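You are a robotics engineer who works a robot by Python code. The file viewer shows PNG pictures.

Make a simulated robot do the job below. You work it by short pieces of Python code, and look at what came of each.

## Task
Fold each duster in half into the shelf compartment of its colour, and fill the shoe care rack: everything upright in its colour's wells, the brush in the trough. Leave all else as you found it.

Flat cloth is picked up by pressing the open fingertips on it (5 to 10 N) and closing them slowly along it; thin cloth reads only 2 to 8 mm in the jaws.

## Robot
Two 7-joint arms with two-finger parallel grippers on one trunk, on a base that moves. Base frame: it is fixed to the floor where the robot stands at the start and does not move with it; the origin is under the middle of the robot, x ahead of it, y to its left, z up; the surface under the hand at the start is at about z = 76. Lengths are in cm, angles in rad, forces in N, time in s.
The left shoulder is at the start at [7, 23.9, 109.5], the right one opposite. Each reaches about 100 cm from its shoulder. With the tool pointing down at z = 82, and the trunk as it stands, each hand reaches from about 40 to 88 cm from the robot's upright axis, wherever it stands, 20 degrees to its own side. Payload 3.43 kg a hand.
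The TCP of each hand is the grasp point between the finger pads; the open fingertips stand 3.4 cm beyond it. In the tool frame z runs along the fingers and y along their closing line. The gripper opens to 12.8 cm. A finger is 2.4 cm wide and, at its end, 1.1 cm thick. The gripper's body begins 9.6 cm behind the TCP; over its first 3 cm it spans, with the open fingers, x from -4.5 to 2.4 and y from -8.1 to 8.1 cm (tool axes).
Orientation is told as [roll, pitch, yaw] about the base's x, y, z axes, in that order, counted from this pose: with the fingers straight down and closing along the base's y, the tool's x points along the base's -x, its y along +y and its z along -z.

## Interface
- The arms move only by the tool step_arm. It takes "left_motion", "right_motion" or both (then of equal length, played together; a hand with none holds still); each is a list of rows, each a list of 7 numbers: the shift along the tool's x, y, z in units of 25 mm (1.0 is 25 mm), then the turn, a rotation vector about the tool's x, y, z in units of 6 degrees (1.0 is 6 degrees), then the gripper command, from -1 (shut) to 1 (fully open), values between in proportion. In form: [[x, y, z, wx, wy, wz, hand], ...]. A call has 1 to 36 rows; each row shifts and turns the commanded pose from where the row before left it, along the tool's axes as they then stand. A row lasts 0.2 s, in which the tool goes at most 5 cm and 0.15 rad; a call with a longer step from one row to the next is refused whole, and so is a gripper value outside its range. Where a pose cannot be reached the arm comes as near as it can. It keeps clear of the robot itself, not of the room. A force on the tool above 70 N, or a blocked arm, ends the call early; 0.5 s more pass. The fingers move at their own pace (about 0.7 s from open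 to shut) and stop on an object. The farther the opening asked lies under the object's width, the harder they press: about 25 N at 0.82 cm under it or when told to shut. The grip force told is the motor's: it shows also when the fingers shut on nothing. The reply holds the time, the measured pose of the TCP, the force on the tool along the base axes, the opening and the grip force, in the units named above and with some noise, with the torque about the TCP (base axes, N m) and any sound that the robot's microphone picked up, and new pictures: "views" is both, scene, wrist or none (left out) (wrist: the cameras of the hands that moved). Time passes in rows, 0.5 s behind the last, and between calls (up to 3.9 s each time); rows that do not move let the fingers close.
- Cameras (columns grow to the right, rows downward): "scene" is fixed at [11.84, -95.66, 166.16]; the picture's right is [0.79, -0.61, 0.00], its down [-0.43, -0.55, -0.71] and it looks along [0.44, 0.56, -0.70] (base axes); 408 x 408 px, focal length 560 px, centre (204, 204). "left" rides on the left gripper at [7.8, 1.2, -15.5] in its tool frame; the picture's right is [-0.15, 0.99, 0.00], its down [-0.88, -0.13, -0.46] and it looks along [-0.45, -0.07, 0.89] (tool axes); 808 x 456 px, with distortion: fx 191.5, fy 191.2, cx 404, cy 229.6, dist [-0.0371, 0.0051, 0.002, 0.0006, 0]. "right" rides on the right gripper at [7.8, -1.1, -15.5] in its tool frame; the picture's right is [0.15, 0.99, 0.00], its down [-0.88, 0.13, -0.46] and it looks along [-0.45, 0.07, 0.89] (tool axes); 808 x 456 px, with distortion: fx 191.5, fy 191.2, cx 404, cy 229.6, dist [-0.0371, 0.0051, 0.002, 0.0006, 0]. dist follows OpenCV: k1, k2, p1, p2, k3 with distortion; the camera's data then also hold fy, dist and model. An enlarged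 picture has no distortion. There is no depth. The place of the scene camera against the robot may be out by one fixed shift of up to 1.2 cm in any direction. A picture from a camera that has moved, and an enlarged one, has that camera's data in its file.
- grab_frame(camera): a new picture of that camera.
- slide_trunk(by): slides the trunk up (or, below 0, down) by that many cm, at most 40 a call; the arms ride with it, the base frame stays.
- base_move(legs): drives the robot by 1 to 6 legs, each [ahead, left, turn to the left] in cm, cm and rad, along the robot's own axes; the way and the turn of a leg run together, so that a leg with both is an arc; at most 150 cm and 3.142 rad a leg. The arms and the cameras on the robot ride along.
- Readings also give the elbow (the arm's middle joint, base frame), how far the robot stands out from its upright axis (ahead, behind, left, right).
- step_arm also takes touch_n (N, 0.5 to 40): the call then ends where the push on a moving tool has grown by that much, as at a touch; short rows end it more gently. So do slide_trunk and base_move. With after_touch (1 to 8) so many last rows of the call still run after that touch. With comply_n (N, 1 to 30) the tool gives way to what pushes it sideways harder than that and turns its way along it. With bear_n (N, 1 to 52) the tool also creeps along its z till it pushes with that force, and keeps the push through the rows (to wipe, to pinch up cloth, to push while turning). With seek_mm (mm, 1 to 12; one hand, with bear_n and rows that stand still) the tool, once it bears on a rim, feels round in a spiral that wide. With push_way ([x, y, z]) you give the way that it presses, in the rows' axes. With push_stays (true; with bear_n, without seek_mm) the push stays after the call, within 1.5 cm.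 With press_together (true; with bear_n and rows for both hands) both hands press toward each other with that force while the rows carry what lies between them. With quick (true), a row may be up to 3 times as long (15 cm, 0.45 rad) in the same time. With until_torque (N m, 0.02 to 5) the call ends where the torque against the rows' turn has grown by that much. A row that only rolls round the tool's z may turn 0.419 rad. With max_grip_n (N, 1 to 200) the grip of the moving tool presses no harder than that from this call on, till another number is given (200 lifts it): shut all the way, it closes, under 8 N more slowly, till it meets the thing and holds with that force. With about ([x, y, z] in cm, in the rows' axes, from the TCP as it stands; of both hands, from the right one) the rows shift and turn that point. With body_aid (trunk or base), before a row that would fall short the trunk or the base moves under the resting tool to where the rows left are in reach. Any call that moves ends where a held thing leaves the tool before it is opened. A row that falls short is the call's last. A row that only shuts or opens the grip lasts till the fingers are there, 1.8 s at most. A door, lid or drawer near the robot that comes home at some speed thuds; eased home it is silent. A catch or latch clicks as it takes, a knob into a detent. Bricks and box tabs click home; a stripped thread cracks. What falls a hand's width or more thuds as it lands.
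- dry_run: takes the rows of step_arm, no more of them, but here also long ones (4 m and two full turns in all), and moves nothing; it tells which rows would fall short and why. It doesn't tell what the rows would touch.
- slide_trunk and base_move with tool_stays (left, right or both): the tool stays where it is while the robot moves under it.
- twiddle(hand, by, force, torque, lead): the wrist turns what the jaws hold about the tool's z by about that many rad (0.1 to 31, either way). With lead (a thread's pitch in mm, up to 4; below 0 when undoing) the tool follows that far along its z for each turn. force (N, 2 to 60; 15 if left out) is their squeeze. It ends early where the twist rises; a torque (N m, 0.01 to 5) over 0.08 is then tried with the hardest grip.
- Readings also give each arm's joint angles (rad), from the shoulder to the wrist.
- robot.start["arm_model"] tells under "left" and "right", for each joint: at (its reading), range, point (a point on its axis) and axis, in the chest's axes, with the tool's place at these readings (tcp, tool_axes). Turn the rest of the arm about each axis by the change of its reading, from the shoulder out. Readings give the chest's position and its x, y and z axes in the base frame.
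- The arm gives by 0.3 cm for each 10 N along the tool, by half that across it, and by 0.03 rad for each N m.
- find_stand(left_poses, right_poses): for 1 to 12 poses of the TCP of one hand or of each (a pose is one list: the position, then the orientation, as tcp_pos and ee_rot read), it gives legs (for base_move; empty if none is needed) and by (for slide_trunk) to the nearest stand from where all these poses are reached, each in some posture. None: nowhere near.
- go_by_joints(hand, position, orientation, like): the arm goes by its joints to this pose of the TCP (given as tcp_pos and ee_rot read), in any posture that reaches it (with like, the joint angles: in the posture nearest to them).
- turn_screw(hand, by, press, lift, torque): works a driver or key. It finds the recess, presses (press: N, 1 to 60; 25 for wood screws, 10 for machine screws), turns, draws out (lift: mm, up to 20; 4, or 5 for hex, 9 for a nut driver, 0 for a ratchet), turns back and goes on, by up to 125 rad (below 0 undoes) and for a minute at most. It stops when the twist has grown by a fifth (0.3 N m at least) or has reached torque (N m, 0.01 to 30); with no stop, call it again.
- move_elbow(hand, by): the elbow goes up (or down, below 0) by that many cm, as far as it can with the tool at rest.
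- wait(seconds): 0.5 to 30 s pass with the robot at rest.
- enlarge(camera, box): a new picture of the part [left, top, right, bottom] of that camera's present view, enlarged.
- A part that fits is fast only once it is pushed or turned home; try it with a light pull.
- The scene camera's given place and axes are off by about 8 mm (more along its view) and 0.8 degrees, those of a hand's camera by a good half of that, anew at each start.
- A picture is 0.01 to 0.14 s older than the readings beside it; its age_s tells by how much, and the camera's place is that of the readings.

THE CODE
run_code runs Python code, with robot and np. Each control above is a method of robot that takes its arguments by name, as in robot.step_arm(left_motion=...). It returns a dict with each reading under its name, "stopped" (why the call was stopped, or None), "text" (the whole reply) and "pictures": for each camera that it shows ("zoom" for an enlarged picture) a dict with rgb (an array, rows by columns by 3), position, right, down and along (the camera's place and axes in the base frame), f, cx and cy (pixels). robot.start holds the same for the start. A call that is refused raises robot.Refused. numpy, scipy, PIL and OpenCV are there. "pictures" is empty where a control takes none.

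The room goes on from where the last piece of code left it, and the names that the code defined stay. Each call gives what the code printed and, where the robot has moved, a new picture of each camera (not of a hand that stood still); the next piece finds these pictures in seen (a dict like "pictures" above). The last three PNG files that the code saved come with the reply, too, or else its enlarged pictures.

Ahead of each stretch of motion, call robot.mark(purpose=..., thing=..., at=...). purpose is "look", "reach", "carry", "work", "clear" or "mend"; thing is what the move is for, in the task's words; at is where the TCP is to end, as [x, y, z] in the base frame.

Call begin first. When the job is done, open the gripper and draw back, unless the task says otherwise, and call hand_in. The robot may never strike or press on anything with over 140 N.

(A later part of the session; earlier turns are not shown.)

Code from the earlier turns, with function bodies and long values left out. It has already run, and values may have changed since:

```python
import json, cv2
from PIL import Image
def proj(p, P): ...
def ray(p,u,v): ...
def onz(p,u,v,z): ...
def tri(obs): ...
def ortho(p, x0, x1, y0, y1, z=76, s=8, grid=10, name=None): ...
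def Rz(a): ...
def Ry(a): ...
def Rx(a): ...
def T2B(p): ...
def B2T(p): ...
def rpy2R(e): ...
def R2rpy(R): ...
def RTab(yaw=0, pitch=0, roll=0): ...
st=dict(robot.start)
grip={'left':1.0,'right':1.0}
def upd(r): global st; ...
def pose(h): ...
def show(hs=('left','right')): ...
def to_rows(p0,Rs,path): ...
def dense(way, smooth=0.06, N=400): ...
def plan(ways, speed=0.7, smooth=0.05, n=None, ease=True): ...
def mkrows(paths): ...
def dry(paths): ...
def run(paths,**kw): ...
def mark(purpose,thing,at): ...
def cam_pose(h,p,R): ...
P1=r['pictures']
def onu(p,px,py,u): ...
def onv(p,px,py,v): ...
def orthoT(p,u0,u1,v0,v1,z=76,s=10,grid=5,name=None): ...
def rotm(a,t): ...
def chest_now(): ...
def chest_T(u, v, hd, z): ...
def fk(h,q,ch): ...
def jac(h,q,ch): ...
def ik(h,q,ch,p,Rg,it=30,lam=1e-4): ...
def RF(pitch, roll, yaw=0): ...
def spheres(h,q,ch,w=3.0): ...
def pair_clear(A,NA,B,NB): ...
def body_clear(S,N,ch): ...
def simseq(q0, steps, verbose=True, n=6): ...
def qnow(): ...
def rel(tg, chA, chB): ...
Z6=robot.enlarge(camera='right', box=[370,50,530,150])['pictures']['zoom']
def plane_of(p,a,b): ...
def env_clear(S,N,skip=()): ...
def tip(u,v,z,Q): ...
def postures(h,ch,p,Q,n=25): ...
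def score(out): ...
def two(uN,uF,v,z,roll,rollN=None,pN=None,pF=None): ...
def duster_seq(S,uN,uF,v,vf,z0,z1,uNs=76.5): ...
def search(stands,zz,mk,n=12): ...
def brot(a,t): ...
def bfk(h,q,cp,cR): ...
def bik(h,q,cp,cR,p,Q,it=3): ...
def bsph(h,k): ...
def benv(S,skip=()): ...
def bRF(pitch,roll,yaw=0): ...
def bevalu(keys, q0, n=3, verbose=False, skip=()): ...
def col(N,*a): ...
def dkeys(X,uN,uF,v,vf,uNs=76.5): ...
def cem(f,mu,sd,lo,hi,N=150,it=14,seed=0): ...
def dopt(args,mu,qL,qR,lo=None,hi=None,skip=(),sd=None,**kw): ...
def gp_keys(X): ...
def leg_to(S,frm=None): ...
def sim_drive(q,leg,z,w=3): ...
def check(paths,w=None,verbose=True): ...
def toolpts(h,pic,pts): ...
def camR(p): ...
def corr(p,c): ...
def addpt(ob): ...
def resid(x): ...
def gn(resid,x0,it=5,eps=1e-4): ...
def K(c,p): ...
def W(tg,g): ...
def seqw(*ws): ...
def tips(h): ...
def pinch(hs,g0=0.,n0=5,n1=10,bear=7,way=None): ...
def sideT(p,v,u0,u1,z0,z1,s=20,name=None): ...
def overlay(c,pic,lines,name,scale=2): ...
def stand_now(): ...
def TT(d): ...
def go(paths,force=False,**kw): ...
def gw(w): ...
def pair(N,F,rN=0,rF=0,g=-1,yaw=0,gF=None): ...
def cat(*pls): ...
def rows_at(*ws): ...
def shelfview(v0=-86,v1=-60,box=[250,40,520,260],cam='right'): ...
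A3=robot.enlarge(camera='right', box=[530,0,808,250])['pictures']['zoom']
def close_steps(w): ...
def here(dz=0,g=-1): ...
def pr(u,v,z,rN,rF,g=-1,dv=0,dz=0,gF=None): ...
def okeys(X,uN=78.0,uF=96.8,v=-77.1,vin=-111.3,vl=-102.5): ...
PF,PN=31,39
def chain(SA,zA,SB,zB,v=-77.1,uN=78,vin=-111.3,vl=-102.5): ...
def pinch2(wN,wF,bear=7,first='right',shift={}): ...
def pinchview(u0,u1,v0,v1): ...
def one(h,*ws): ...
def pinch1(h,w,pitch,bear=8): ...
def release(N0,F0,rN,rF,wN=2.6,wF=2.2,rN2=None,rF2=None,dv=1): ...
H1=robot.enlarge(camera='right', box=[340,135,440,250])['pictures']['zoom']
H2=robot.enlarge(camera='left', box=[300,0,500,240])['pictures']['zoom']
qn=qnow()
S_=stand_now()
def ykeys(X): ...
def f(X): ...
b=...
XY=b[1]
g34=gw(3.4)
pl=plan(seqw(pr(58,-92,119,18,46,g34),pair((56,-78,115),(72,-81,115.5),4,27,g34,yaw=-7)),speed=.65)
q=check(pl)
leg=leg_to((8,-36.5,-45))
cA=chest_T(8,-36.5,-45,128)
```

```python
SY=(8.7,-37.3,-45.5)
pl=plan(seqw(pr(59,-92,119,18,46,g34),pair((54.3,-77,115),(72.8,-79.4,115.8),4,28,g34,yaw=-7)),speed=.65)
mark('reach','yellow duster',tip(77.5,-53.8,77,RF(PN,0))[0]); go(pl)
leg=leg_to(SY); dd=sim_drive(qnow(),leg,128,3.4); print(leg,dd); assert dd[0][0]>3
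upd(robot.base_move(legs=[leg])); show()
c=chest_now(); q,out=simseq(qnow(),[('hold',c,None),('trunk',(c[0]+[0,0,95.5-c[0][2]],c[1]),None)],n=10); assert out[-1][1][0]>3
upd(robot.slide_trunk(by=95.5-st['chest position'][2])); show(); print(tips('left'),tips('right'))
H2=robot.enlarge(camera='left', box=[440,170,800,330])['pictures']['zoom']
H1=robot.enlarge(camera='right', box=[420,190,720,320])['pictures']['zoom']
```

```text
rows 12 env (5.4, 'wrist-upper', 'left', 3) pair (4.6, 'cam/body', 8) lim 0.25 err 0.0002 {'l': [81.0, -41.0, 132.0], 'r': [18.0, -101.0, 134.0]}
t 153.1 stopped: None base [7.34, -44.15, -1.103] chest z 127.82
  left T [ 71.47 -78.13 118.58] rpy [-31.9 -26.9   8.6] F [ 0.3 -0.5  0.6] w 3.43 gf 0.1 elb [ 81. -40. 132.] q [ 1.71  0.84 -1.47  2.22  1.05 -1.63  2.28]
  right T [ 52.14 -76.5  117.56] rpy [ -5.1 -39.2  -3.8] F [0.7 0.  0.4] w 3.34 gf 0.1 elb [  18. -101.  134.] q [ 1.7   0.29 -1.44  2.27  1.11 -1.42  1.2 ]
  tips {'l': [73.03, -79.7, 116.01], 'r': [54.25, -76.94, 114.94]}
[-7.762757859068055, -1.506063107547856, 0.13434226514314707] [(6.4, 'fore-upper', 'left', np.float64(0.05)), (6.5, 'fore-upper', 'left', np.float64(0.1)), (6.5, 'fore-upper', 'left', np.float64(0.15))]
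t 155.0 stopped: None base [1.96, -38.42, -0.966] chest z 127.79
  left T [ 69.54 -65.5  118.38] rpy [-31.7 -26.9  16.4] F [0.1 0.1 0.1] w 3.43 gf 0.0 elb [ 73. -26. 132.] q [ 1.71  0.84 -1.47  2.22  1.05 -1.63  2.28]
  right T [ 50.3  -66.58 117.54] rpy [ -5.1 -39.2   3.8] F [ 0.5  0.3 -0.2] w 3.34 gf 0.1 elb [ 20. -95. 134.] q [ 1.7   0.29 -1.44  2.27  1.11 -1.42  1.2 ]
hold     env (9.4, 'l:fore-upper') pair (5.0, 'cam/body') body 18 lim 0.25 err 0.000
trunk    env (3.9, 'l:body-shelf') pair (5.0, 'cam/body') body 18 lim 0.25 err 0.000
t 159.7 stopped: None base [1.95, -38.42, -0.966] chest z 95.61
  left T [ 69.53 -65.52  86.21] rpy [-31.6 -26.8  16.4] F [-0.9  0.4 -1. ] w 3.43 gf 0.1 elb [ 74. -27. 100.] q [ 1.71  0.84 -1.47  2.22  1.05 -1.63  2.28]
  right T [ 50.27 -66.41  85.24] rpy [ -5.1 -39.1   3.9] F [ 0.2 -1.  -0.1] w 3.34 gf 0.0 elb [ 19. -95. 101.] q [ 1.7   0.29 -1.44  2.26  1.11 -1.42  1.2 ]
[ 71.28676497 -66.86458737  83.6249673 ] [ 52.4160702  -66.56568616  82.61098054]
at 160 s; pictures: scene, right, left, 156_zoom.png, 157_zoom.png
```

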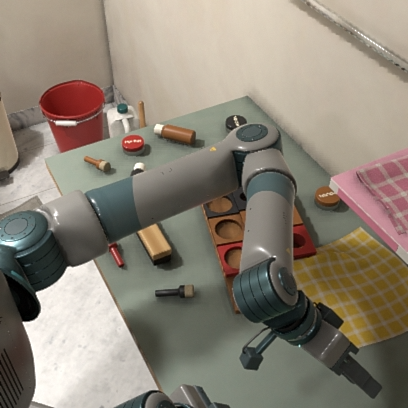

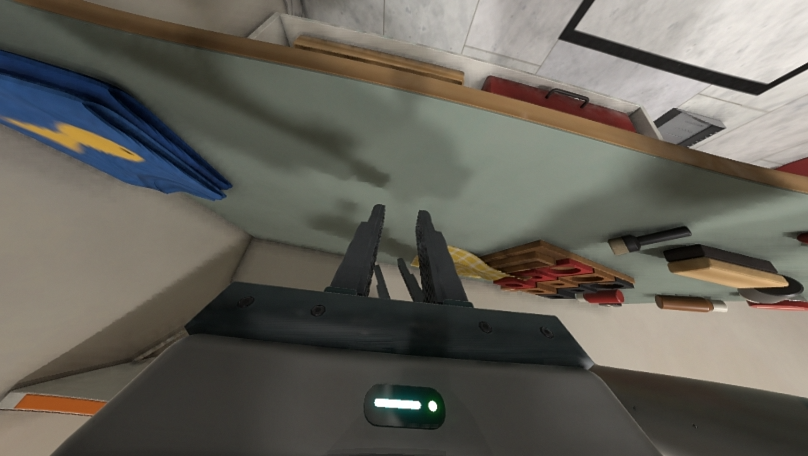

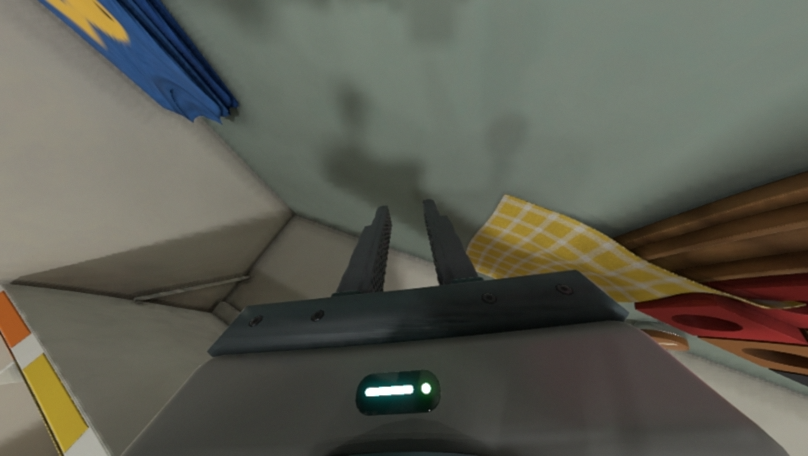

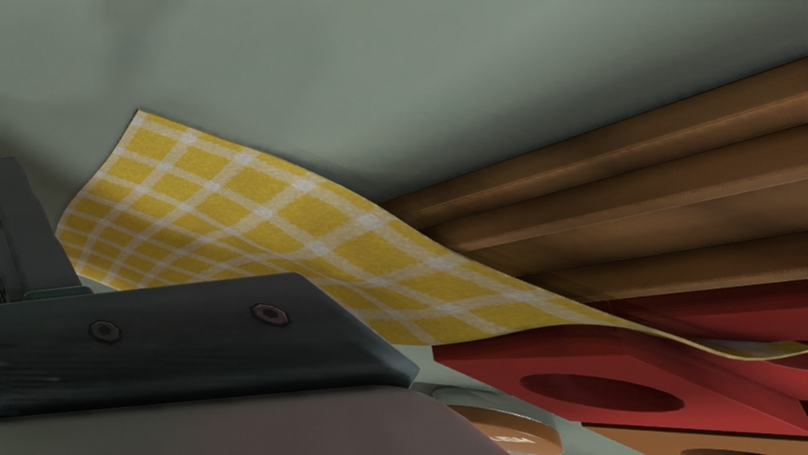

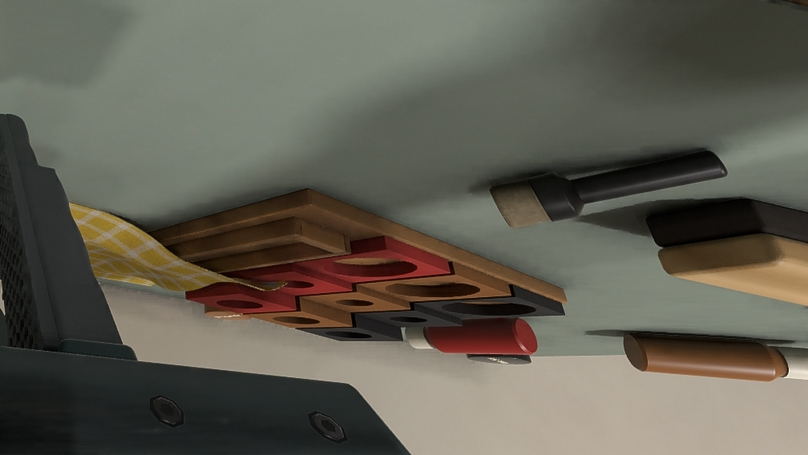

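```python
Image.fromarray(np.hstack([orthoT(K('right',A3),68,103,-64,-28,z=76.15,s=18),orthoT(K('right',Z6),68,103,-64,-28,z=76.15,s=18)])).save('a.png')
SC_before=robot.enlarge(camera='scene', box=[190,165,330,320])['pictures']['zoom']
Image.fromarray(SC_before['rgb']).save('b.png')
```

```text
at 160 s; pictures: a.png, b.png
```

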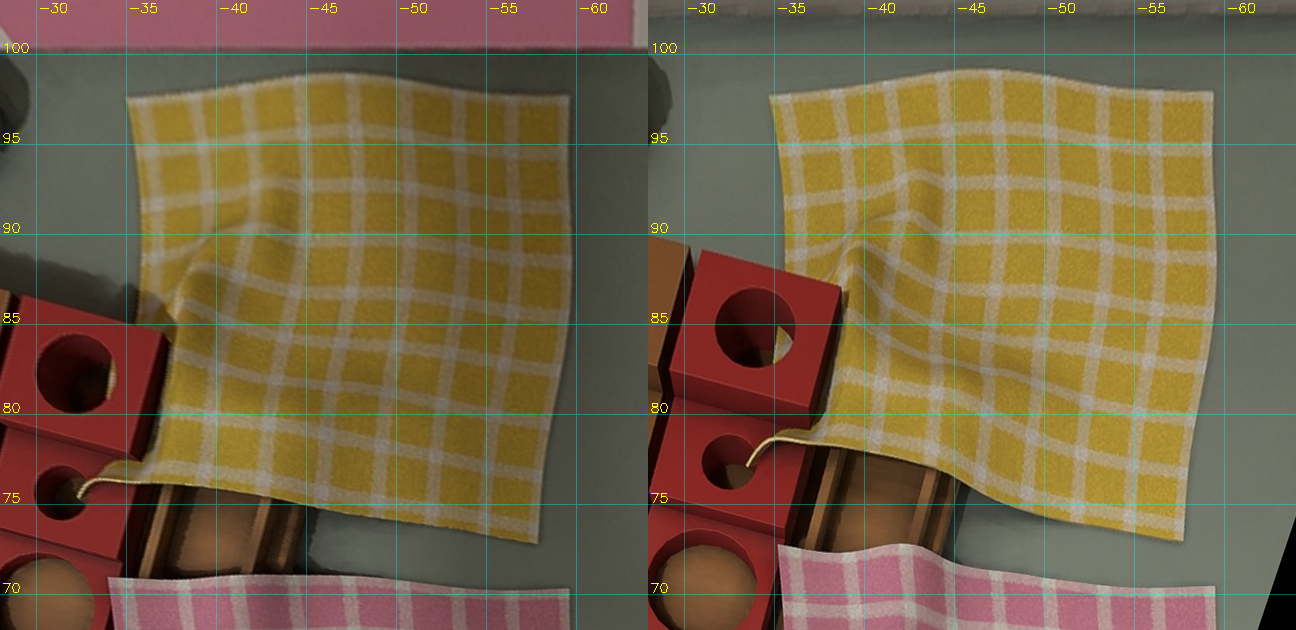

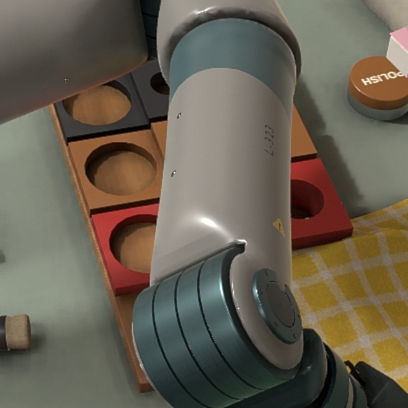

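```python
pl=plan(seqw(pair((58,-61,81),(76.7,-62,80.2),0,18,g34),pair((74.5,-55,79),(93,-56.3,78.3),0,8,g34),pair((77.3,-54.2,77.25),(95.7,-55.4,77.1),0,0,g34)),speed=.5,smooth=.03)
go(pl)
def drag(dv,du=0,n=10,bear=8,n0=3):
    p=np.radians((PN+PF)/2); rows={}
    for h in('left','right'):
        s=(pose(h)[1].T@T2B([du/n,dv/n,0])/2.5).tolist(); rows[h+'_motion']=[[0,0,0,0,0,0,float(grip[h])]]*n0+[s+[0,0,0,float(grip[h])]]*n
    r=upd(robot.step_arm(bear_n=bear,push_way=[float(np.sin(p)),0,float(np.cos(p))],**rows)); show(); print(tips('left'),tips('right')); return r
mark('work','yellow duster',tip(77.3,-58.2,76.8,RF(PN,0))[0])
drag(-4)
H2=robot.enlarge(camera='left', box=[380,0,808,260])['pictures']['zoom']
H1=robot.enlarge(camera='right', box=[380,160,808,340])['pictures']['zoom']
```

```text
rows 15 env (2.4, 'wrist-shelf', 'left', 7) pair (2.8, 'cam/body', 13) lim 0.13 err 0.0002 {'l': [74.0, -23.0, 99.0], 'r': [36.0, -78.0, 97.0]}
t 163.8 stopped: None base [1.95, -38.42, -0.966] chest z 95.25
  left T [ 93.93 -55.32  79.91] rpy [ -0.3 -31.1  -0.2] F [-0.1  0.3  0.3] w 3.43 gf 0.2 elb [ 74. -22.  99.] q [ 1.7   0.95 -1.62  1.59  1.1  -1.54  1.43]
  right T [ 75.3  -54.32  79.92] rpy [ -0.2 -39.4   0.2] F [-0.6 -0.1 -0.1] w 3.34 gf 0.0 elb [ 36. -77.  97.] q [ 1.61 -0.27 -1.52  1.39  1.04 -1.18  0.96]
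  tips {'l': [95.69, -55.34, 77.0], 'r': [77.46, -54.33, 77.29]}
t 167.0 stopped: None base [1.96, -38.42, -0.966] chest z 95.22
  left T [ 93.89 -59.12  79.79] rpy [  0.  -31.5   0. ] F [-0.4  5.8  8.2] w 3.37 gf 0.0 elb [ 74. -26.  99.] q [ 1.68  0.86 -1.61  1.51  1.09 -1.54  1.44]
  right T [ 75.16 -57.95  79.39] rpy [  1.  -39.5  -0.3] F [-0.4  5.   7.4] w 3.43 gf 3.0 elb [ 34. -80.  96.] q [ 1.58 -0.21 -1.51  1.4   1.06 -1.15  0.9 ]
[ 95.66743283 -59.12289609  76.88964094] [ 77.3286417  -57.89665228  76.76818834]
at 167 s; pictures: scene, right, left, 163_zoom.png, 164_zoom.png
```

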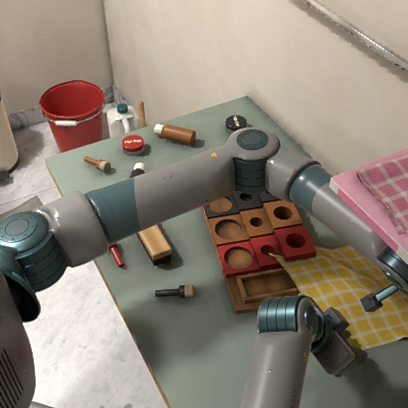

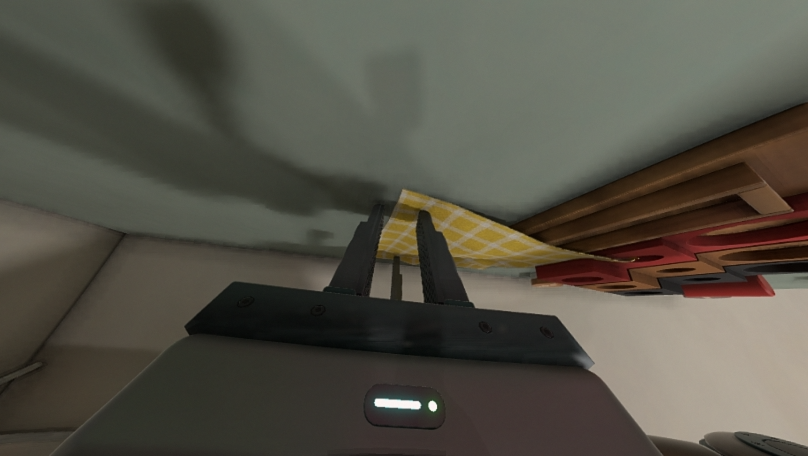

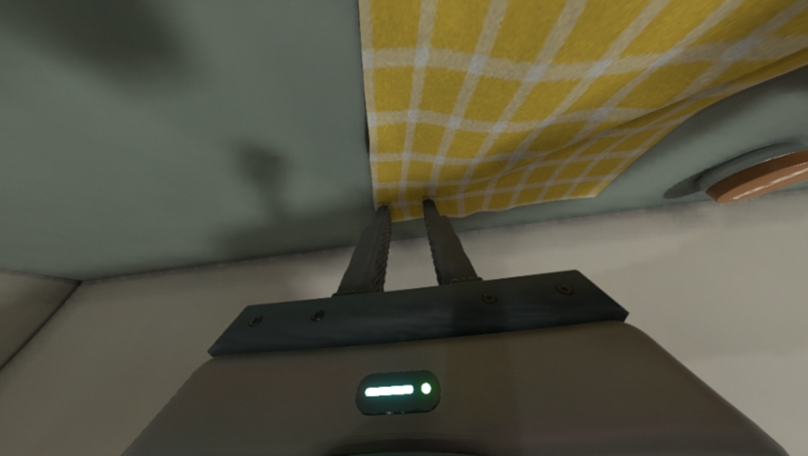

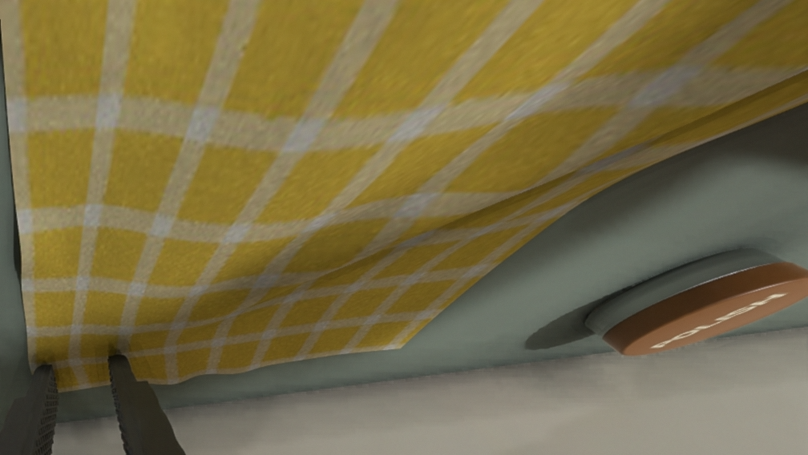

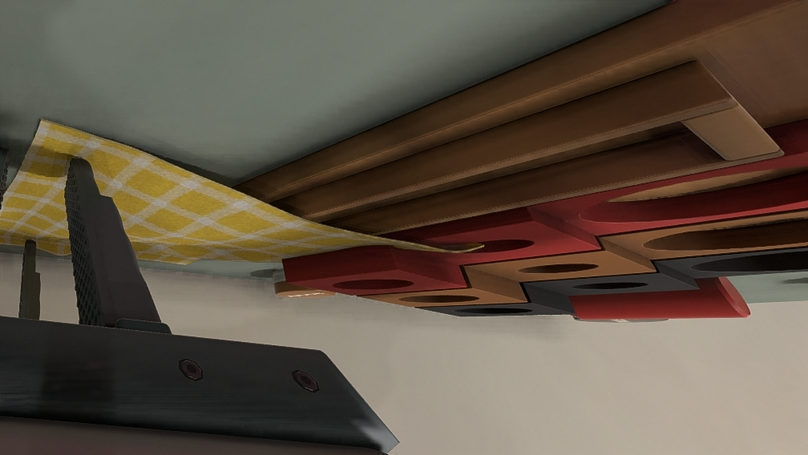

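```python
SC_a=robot.enlarge(camera='scene', box=[190,165,330,320])['pictures']['zoom']
SC_b=robot.enlarge(camera='scene', box=[255,215,355,315])['pictures']['zoom']
def shift_vs(a,b,box):
    x0,y0,x1,y1=box; A=cv2.cvtColor(a['rgb'],cv2.COLOR_RGB2GRAY).astype(np.float32);B=cv2.cvtColor(b['rgb'],cv2.COLOR_RGB2GRAY).astype(np.float32)
    M=cv2.matchTemplate(B[y0-12:y1+12,x0-12:x1+12],A[y0:y1,x0:x1],cv2.TM_CCOEFF_NORMED); _,mx,_,l=cv2.minMaxLoc(M); return l[0]-12,l[1]-12,round(mx,2)
print(shift_vs(P1['scene'],seen['scene'],(212,215,280,275)),shift_vs(P1['scene'],seen['scene'],(270,195,316,256)))
Image.fromarray(np.hstack([SC_before['rgb'],SC_a['rgb']])).resize((1632,816),Image.LANCZOS).save('a.png');Image.fromarray(SC_b['rgb']).resize((816,816),Image.LANCZOS).save('b.png')
```

```text
(0, 0, 0.76) (0, 0, 0.82)
at 167 s; pictures: a.png, b.png
```

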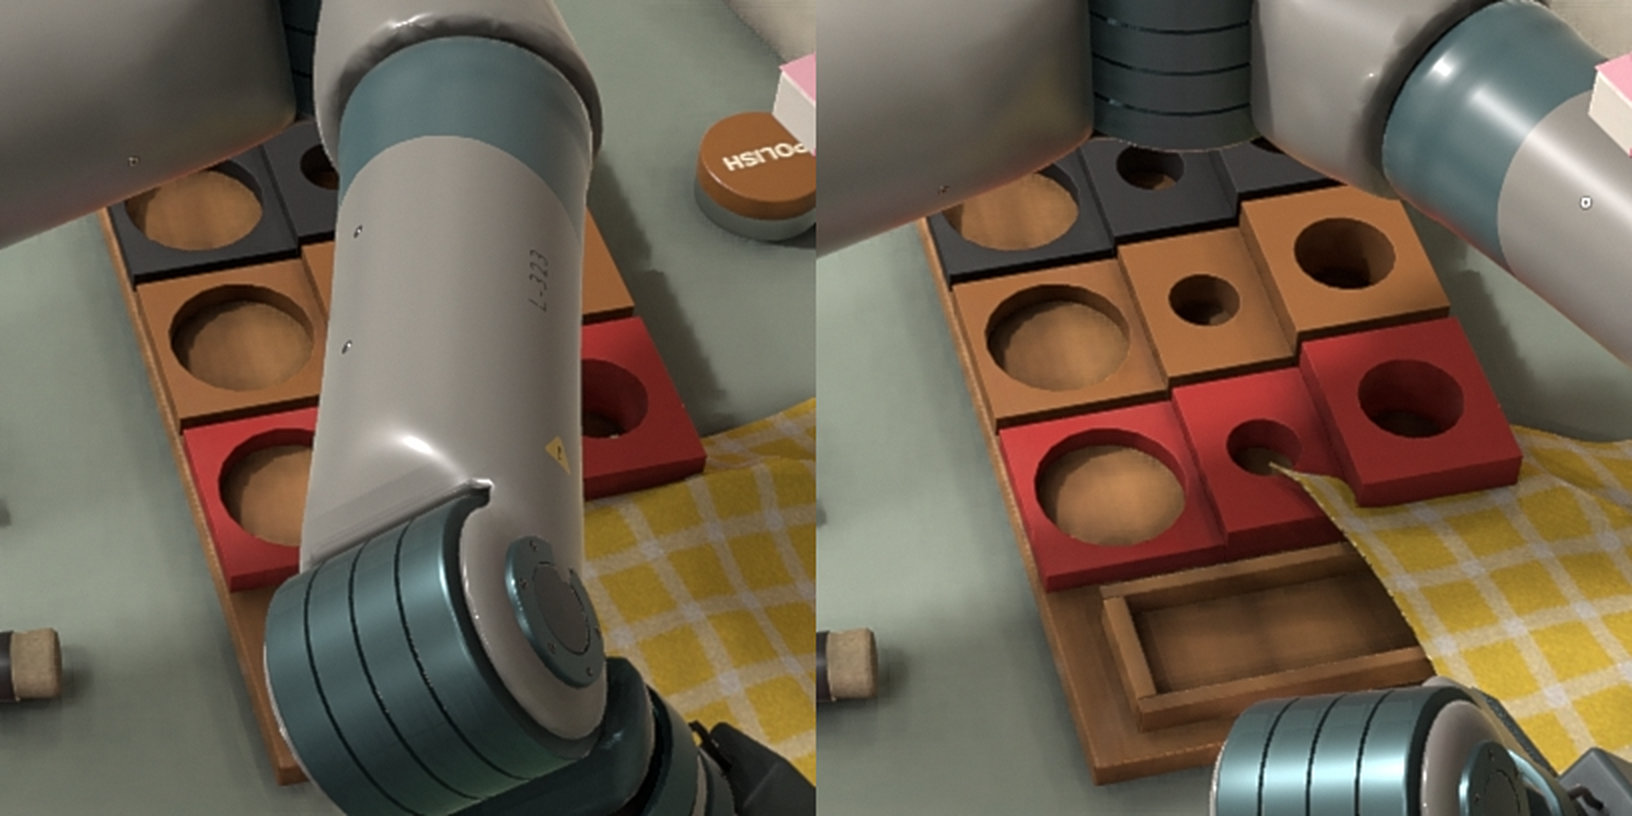

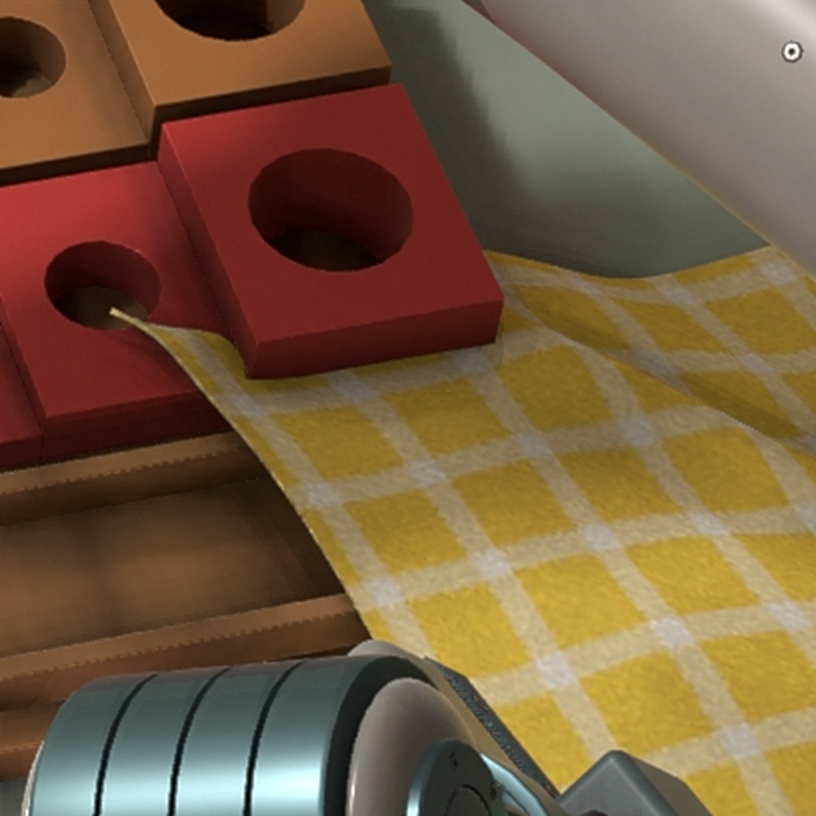

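```python
H1=robot.enlarge(camera='right', box=[320,160,560,300])['pictures']['zoom']
H2=robot.enlarge(camera='left', box=[300,0,700,260])['pictures']['zoom']
Image.fromarray(np.hstack([orthoT(K('right',H1),70,103,-68,-34,z=76.15,s=18),orthoT(K('left',H2),70,103,-68,-34,z=76.15,s=18)])).save('a.png')
c=chest_now()
def arc(a,rN,rF,rad=16.3):
    a=np.radians(a); v=-35.5-rad*np.cos(a); z=77.5+(rad+1)*np.sin(a); return pair((77,v,z),(95.3,v-1,z),rN,rF)
seq=[('hold',c,{h:pose(h) for h in('left','right')}),('pinch',c,TT(pair((77.3,-52.4,76.8),(95.6,-57.4,76.7)))),('a15',c,TT(arc(15,-5,30))),('a35',c,TT(arc(35,-15,52))),('a55',c,TT(arc(55,-22,58))),('a80',c,TT(arc(80,-28,58))),
 ('up',c,TT(pair((77,-38.5,103),(95.3,-39,103),-28,58))),('front',c,TT(pair((52,-42,102),(70.3,-42.5,102),-15,45))),('over',c,TT(pair((49,-54,96),(67.3,-54.5,96),-10,20))),('lay',c,TT(pair((49,-73,77.8),(67.3,-73.5,77.8),-10,0)))]
simseq(qnow(),seq,n=5,verbose=1);
```

```text
hold     env (4.3, 'l:wrist-shelf') pair (2.7, 'cam/body') body 14 lim 0.20 err 0.000
pinch    env (4.3, 'l:wrist-shelf') pair (2.8, 'cam/body') body 13 lim 0.10 err 0.000
a15      env (2.5, 'l:wrist-strut1') pair (2.8, 'cam/body') body 13 lim 0.10 err 0.000
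a35      env (5.5, 'l:body-strut1') pair (4.4, 'cam/finger') body 13 lim 0.11 err 0.000
a55      env (4.1, 'r:body-shelf') pair (6.2, 'cam/finger') body 12 lim 0.06 err 0.000
a80      env (3.1, 'r:body-shelf') pair (7.2, 'cam/finger') body 11 lim 0.00 err 0.000
up       env (1.8, 'r:body-shelf') pair (7.7, 'cam/finger') body 9 lim 0.00 err 0.000
front    env (6.3, 'r:body-shelf') pair (5.9, 'cam/finger') body 6 lim 0.10 err 0.000
over     env (7.6, 'l:body-shelf') pair (4.3, 'cam/body') body 7 lim 0.06 err 0.000
lay      env (4.4, 'l:fore-shelf') pair (3.2, 'cam/body') body 14 lim 0.06 err 0.000
at 167 s; pictures: a.png
```

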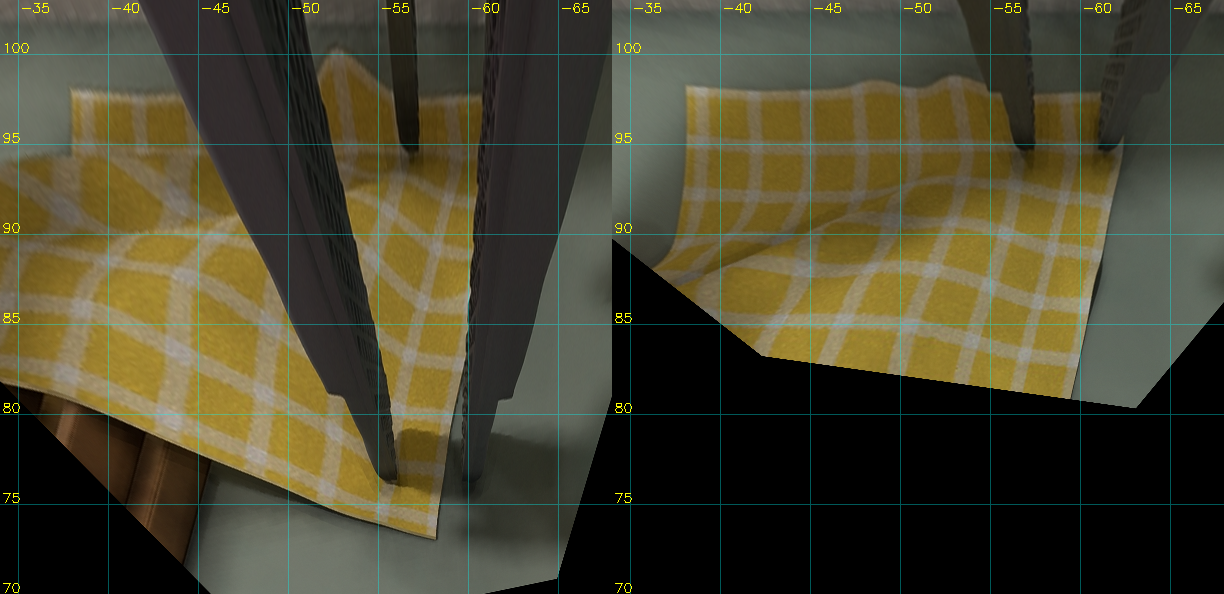

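```python
def arc(a,rN,rF,du=0,rad=16.3):
    a=np.radians(a); v=-35.5-rad*np.cos(a); z=77.5+(rad+1)*np.sin(a); return pair((77+du,v,z),(95.3+du,v-1,z),rN,rF)
for S in[None,(7,-30,-38)]:
    c=chest_now(); c2=c if S is None else chest_T(*S,c[0][2])
    seq=[('hold',c,{h:pose(h) for h in('left','right')}),('pinch',c2,TT(pair((77.3,-52.4,76.8),(95.6,-57.4,76.7)))),('a15',c2,TT(arc(15,-5,36,-.3))),('a35',c2,TT(arc(35,-12,52,-1))),('a55',c2,TT(arc(55,-16,56,-2))),('a75',c2,TT(arc(75,-18,56,-3,15.8))),
     ('up',c2,TT(pair((72.5,-41,102),(90.8,-41,102),-18,56))),('front',c2,TT(pair((54,-45,102),(72.3,-45,102),-15,45))),('over',c2,TT(pair((51,-55,96),(69.3,-55,96),-10,25))),('lay',c2,TT(pair((51,-73,77.8),(69.3,-73.5,77.8),-10,0)))]
    simseq(qnow(),seq,n=5,verbose=2 if S is None else 1);
```

```text
hold     env (4.3, 'l:wrist-shelf') pair (2.7, 'cam/body') body 14 lim 0.20 err 0.000
      l [ 1.68  0.84 -1.61  1.49  1.09 -1.54  1.44] elb [ 74. -26.  98.]
      r [ 1.58 -0.2  -1.51  1.39  1.06 -1.14  0.9 ] elb [ 34. -80.  96.]
pinch    env (4.3, 'l:wrist-shelf') pair (2.8, 'cam/body') body 13 lim 0.10 err 0.000
      l [ 1.68  0.88 -1.61  1.53  1.1  -1.54  1.43] elb [ 74. -25.  98.]
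      r [ 1.59 -0.3  -1.52  1.37  1.03 -1.19  0.98] elb [ 36. -76.  96.]
a15      env (2.8, 'l:wrist-strut1') pair (2.8, 'cam/body') body 13 lim 0.10 err 0.000
      l [ 1.59  1.31 -1.44  1.84  1.15 -1.04  1.61] elb [70. -7. 96.]
      r [ 1.64 -0.29 -1.43  1.38  1.12 -1.21  0.97] elb [ 36. -77.  98.]
a35      env (4.5, 'l:body-rack') pair (4.6, 'cam/finger') body 13 lim 0.11 err 0.000
      l [ 1.58  1.46 -1.39  1.91  1.24 -0.8   1.65] elb [67. -1. 96.]
      r [ 1.67 -0.29 -1.33  1.38  1.2  -1.23  0.99] elb [ 36. -77. 100.]
a55      env (4.7, 'r:body-shelf') pair (5.8, 'cam/finger') body 12 lim 0.07 err 0.000
      l [ 1.62  1.56 -1.35  1.94  1.37 -0.79  1.57] elb [64.  2. 96.]
      r [ 1.72 -0.33 -1.26  1.37  1.25 -1.25  1.05] elb [ 36. -75. 102.]
a75      env (4.6, 'r:body-shelf') pair (6.4, 'cam/finger') body 11 lim 0.00 err 0.000
      l [ 1.66  1.66 -1.32  1.96  1.5  -0.83  1.44] elb [61.  6. 96.]
      r [ 1.77 -0.4  -1.24  1.35  1.26 -1.25  1.13] elb [ 37. -72. 104.]
up       env (5.0, 'r:body-shelf') pair (6.7, 'cam/finger') body 10 lim 0.00 err 0.000
      l [ 1.76  1.58 -1.18  1.91  1.54 -1.08  1.47] elb [63.  3. 97.]
      r [ 1.89 -0.38 -1.12  1.29  1.36 -1.34  1.07] elb [ 36. -72. 109.]
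front    env (7.4, 'l:body-shelf') pair (6.3, 'cam/finger') body 10 lim 0.09 err 0.000
      l [ 1.92  1.42 -1.05  2.37  1.52 -1.56  1.97] elb [ 67.  -2. 100.]
      r [ 1.91 -0.11 -1.04  1.95  1.44 -1.52  1.45] elb [ 30. -82. 111.]
over     env (5.6, 'l:body-shelf') pair (4.6, 'cam/body') body 10 lim 0.14 err 0.000
      l [ 1.9   0.98 -1.22  2.3   1.43 -1.85  2.14] elb [ 73. -19. 105.]
      r [ 1.79  0.1  -1.09  2.16  1.41 -1.53  1.37] elb [ 25. -90. 106.]
lay      env (4.4, 'l:fore-shelf') pair (3.2, 'cam/body') body 16 lim 0.12 err 0.000
      l [ 1.67  0.44 -1.56  1.76  1.19 -1.88  2.03] elb [ 70. -43.  99.]
      r [ 1.38  0.52 -1.25  2.21  1.15 -1.28  0.93] elb [ 11. -99.  89.]
hold     env (4.3, 'l:wrist-shelf') pair (2.7, 'cam/body') body 14 lim 0.20 err 0.000
pinch    env (4.3, 'l:wrist-shelf') pair (2.7, 'cam/body') body 14 lim 0.23 err 0.000
a15      env (2.8, 'l:wrist-strut1') pair (2.8, 'cam/body') body 15 lim 0.35 err 0.000
a35      env (4.5, 'l:body-rack') pair (4.6, 'cam/finger') body 15 lim 0.36 err 0.000
a55      env (4.7, 'r:body-shelf') pair (5.8, 'cam/finger') body 14 lim 0.32 err 0.000
a75      env (4.6, 'r:body-shelf') pair (6.4, 'cam/finger') body 14 lim 0.25 err 0.000
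up       env (5.0, 'r:body-shelf') pair (6.7, 'cam/finger') body 13 lim 0.25 err 0.000
front    env (7.4, 'l:body-shelf') pair (6.3, 'cam/finger') body 14 lim 0.31 err 0.000
over     env (5.6, 'l:body-shelf') pair (4.6, 'cam/body') body 16 lim 0.30 err 0.000
lay      env (6.9, 'l:body-shelf') pair (3.2, 'cam/body') body 17 lim 0.29 err 0.000
at 167 s; pictures: none, as the robot has not moved
```

```python
Qn=RF(PN,0)
pl=one('right',(*tip(77.4,-57.7,77.6,Qn),g34),(*tip(77.6,-56.4,77.9,Qn),gw(4.3)),(*tip(77.8,-55.3,77.7,Qn),gw(4.3)),(*tip(77.8,-55.05,77.3,Qn),gw(4.3)))
mark('reach','yellow duster',pl['right'][-1][0]); go(pl)
def pinch_side(ws,bear=7):
    p=np.radians((PN+PF)/2); rows={}; n=7
    for h,w in ws.items():
        s=(pose(h)[1].T@T2B([0,(w-.3)/2/n,0])/2.5).tolist()
        rows[h+'_motion']=[[0,0,0,0,0,0,float(gw(w))]]*4+[s+[0,0,0,float(max(-1,gw(x)))] for x in np.linspace(w,0,n+1)[1:]]+[[0,0,0,0,0,0,-1.]]*2
    r=upd(robot.step_arm(bear_n=bear,push_way=[float(np.sin(p)),0,float(np.cos(p))],**rows))
    for h in ws: grip[h]=-1.
    show(); print(tips('left'),tips('right'))
mark('work','yellow duster',tip(77.8,-53,76.8,Qn)[0])
pinch_side({'right':4.3,'left':3.4}); pinchview(70,103,-68,-34)
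```

```text
rows 4 env (6.5, 'body-rack', 'right', 3) pair (2.5, 'cam/body', 0) lim 0.14 err 0.0002 {'r': [36.0, -78.0, 97.0]}
t 168.2 stopped: None base [1.95, -38.42, -0.966] chest z 95.28
  right T [ 75.89 -55.36  79.74] rpy [ -1.  -38.4   0.2] F [-0.1 -0.6  0.2] w 4.31 gf 0.0 elb [ 36. -77.  96.] q [ 1.6  -0.28 -1.52  1.35  1.05 -1.19  0.93]
  tips {'r': [78.0, -55.41, 77.08]}
t 170.9 stopped: None base [1.95, -38.42, -0.967] chest z 95.27
  left T [ 93.9  -58.08  79.6 ] rpy [ -0.8 -31.1  -0. ] F [-1.1 -4.2  6. ] w 0.0 gf 20.3 elb [ 74. -25.  98.] q [ 1.68  0.89 -1.6   1.54  1.09 -1.53  1.44]
  right T [ 75.91 -53.72  79.58] rpy [ -1.7 -39.1   0.5] F [-0.  -5.2  6.9] w 0.22 gf 23.8 elb [ 36. -76.  96.] q [ 1.6  -0.31 -1.52  1.34  1.02 -1.21  0.96]
[ 95.65806036 -58.12491541  76.68933305] [ 78.05802382 -53.80782348  76.94386504]
at 171 s; pictures: scene, right, left, a.png, b.png, c.png
```

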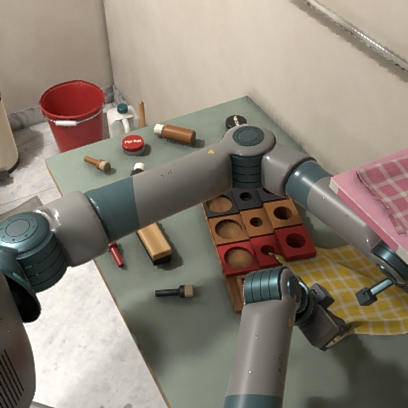

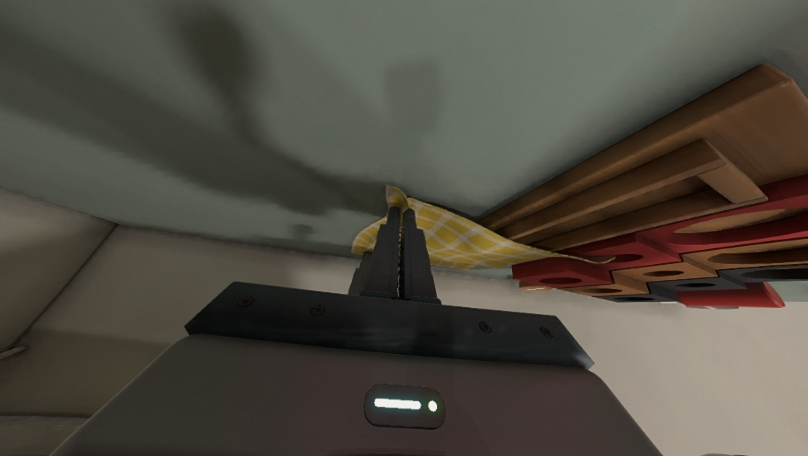

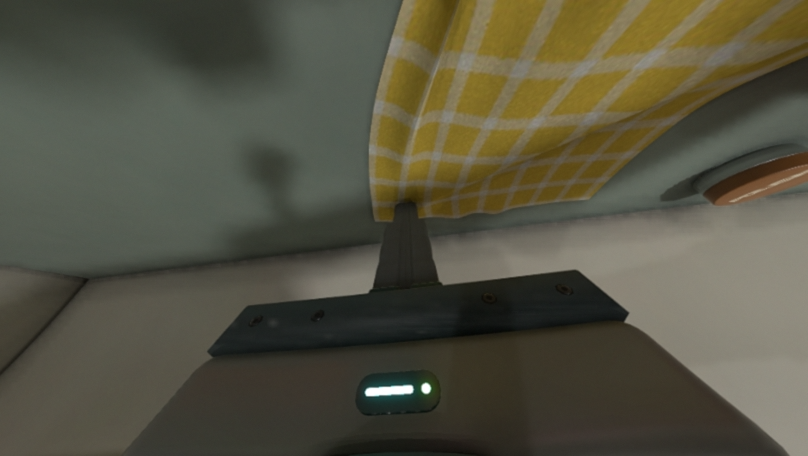

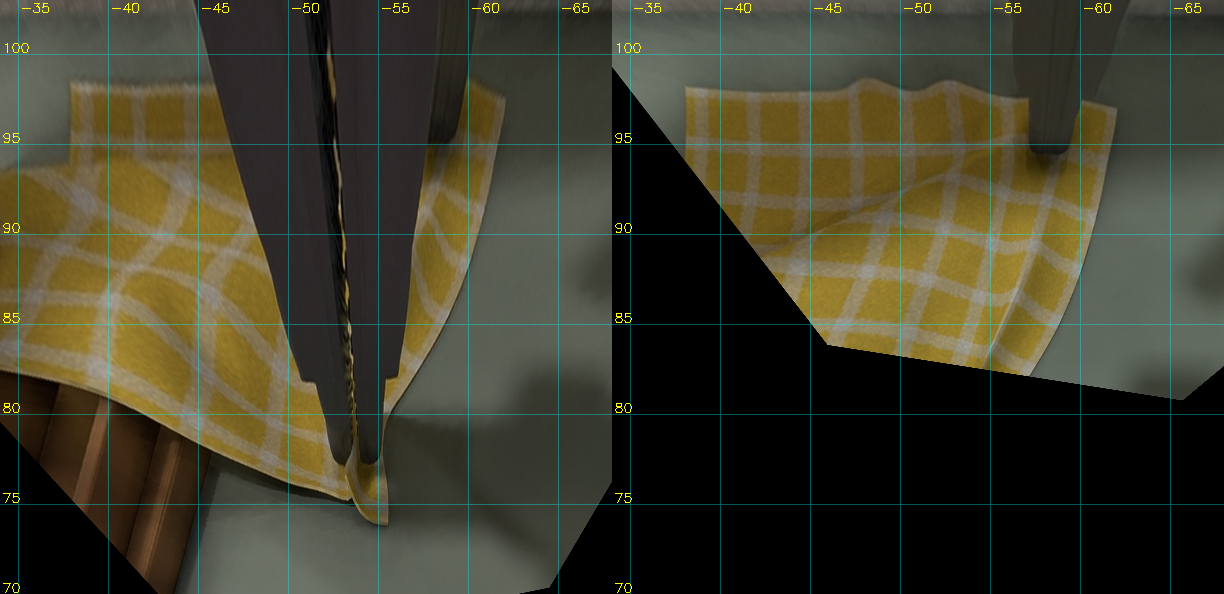

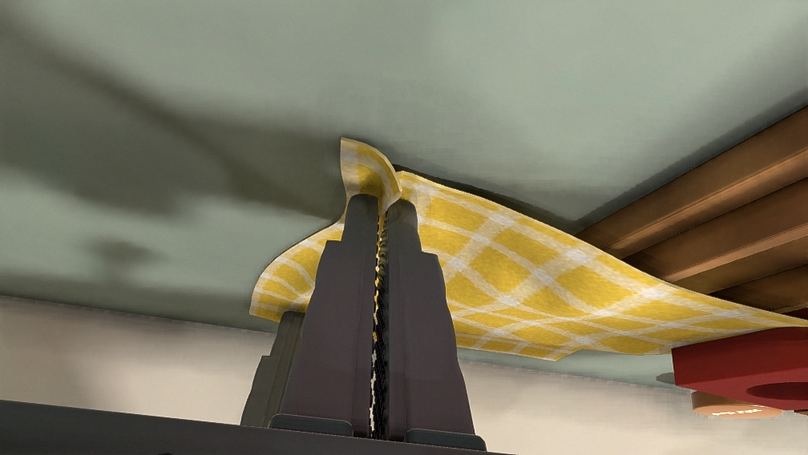

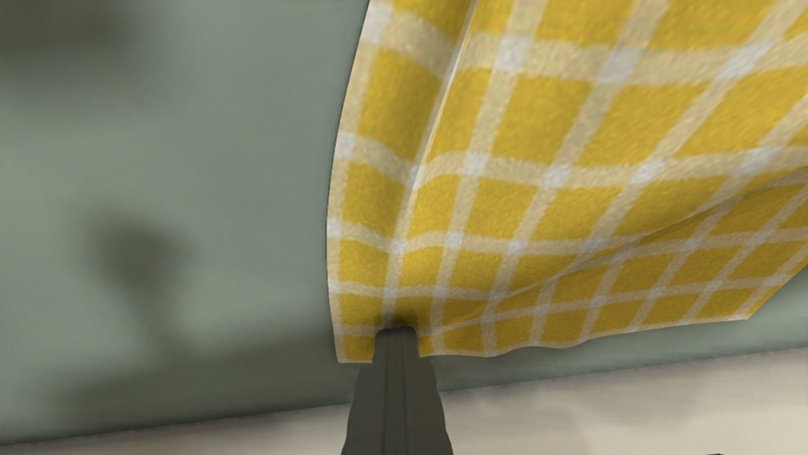

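```python
Qf=RF(PF,0)
pl=one('left',(*tip(95.6,-58.1,77.4,Qf),-1),(*tip(95.6,-57.9,77.8,Qf),gw(2.8)),(*tip(95.6,-57.6,77.7,Qf),gw(5.4)),(*tip(95.6,-57.6,77.15,Qf),gw(5.4)))
mark('mend','yellow duster',pl['left'][-1][0]); go(pl)
p=np.radians(PF); w=5.4; G=close_steps(w); prevs=[w]+G[:-1]; Ql=pose('left')[1]
rows=[[0,0,0,0,0,0,float(gw(w))]]*4+[(Ql.T@T2B([0,(a-b_)*.4,0])/2.5).tolist()+[0,0,0,float(max(-1,gw(b_)))] for a,b_ in zip(prevs,G) for _ in(0,)]+[[0,0,0,0,0,0,-1.]]*2
upd(robot.step_arm(bear_n=8,push_way=[float(np.sin(p)),0,float(np.cos(p))],left_motion=rows)); grip['left']=-1.; show(); print(tips('left'),tips('right')); pinchview(70,103,-68,-34)
```

```text
rows 4 env (3.3, 'wrist-shelf', 'left', 1) pair (2.8, 'cam/body', 2) lim 0.45 err 0.0000 {'l': [74.0, -25.0, 98.0]}
t 172.2 stopped: None base [1.96, -38.41, -0.966] chest z 95.34
  left T [ 93.91 -57.31  79.82] rpy [  0.6 -31.3  -0.3] F [0.4 0.2 0.4] w 5.38 gf 0.1 elb [ 74. -24.  98.] q [ 1.68  0.9  -1.6   1.55  1.09 -1.56  1.44]
  tips {'l': [95.67, -57.29, 76.91]}
t 175.5 stopped: None base [1.95, -38.42, -0.966] chest z 95.32
  left T [ 93.69 -55.4   79.77] rpy [ -0.1 -31.6  -0. ] F [ 1.2 -6.   8.7] w 0.6 gf 2.9 elb [ 74. -22.  98.] q [ 1.67  0.95 -1.59  1.6   1.08 -1.55  1.44]
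  right T [ 75.9  -53.61  79.51] rpy [ -1.5 -39.4   0.4] F [ 0.5 -3.7  5.6] w 0.22 gf 24.1 elb [ 36. -76.  96.] q [ 1.6  -0.31 -1.52  1.34  1.02 -1.21  0.96]
[ 95.47678446 -55.40954402  76.87498248] [ 78.05932043 -53.68962749  76.88224079]
at 176 s; pictures: scene, left, a.png, b.png, c.png
```

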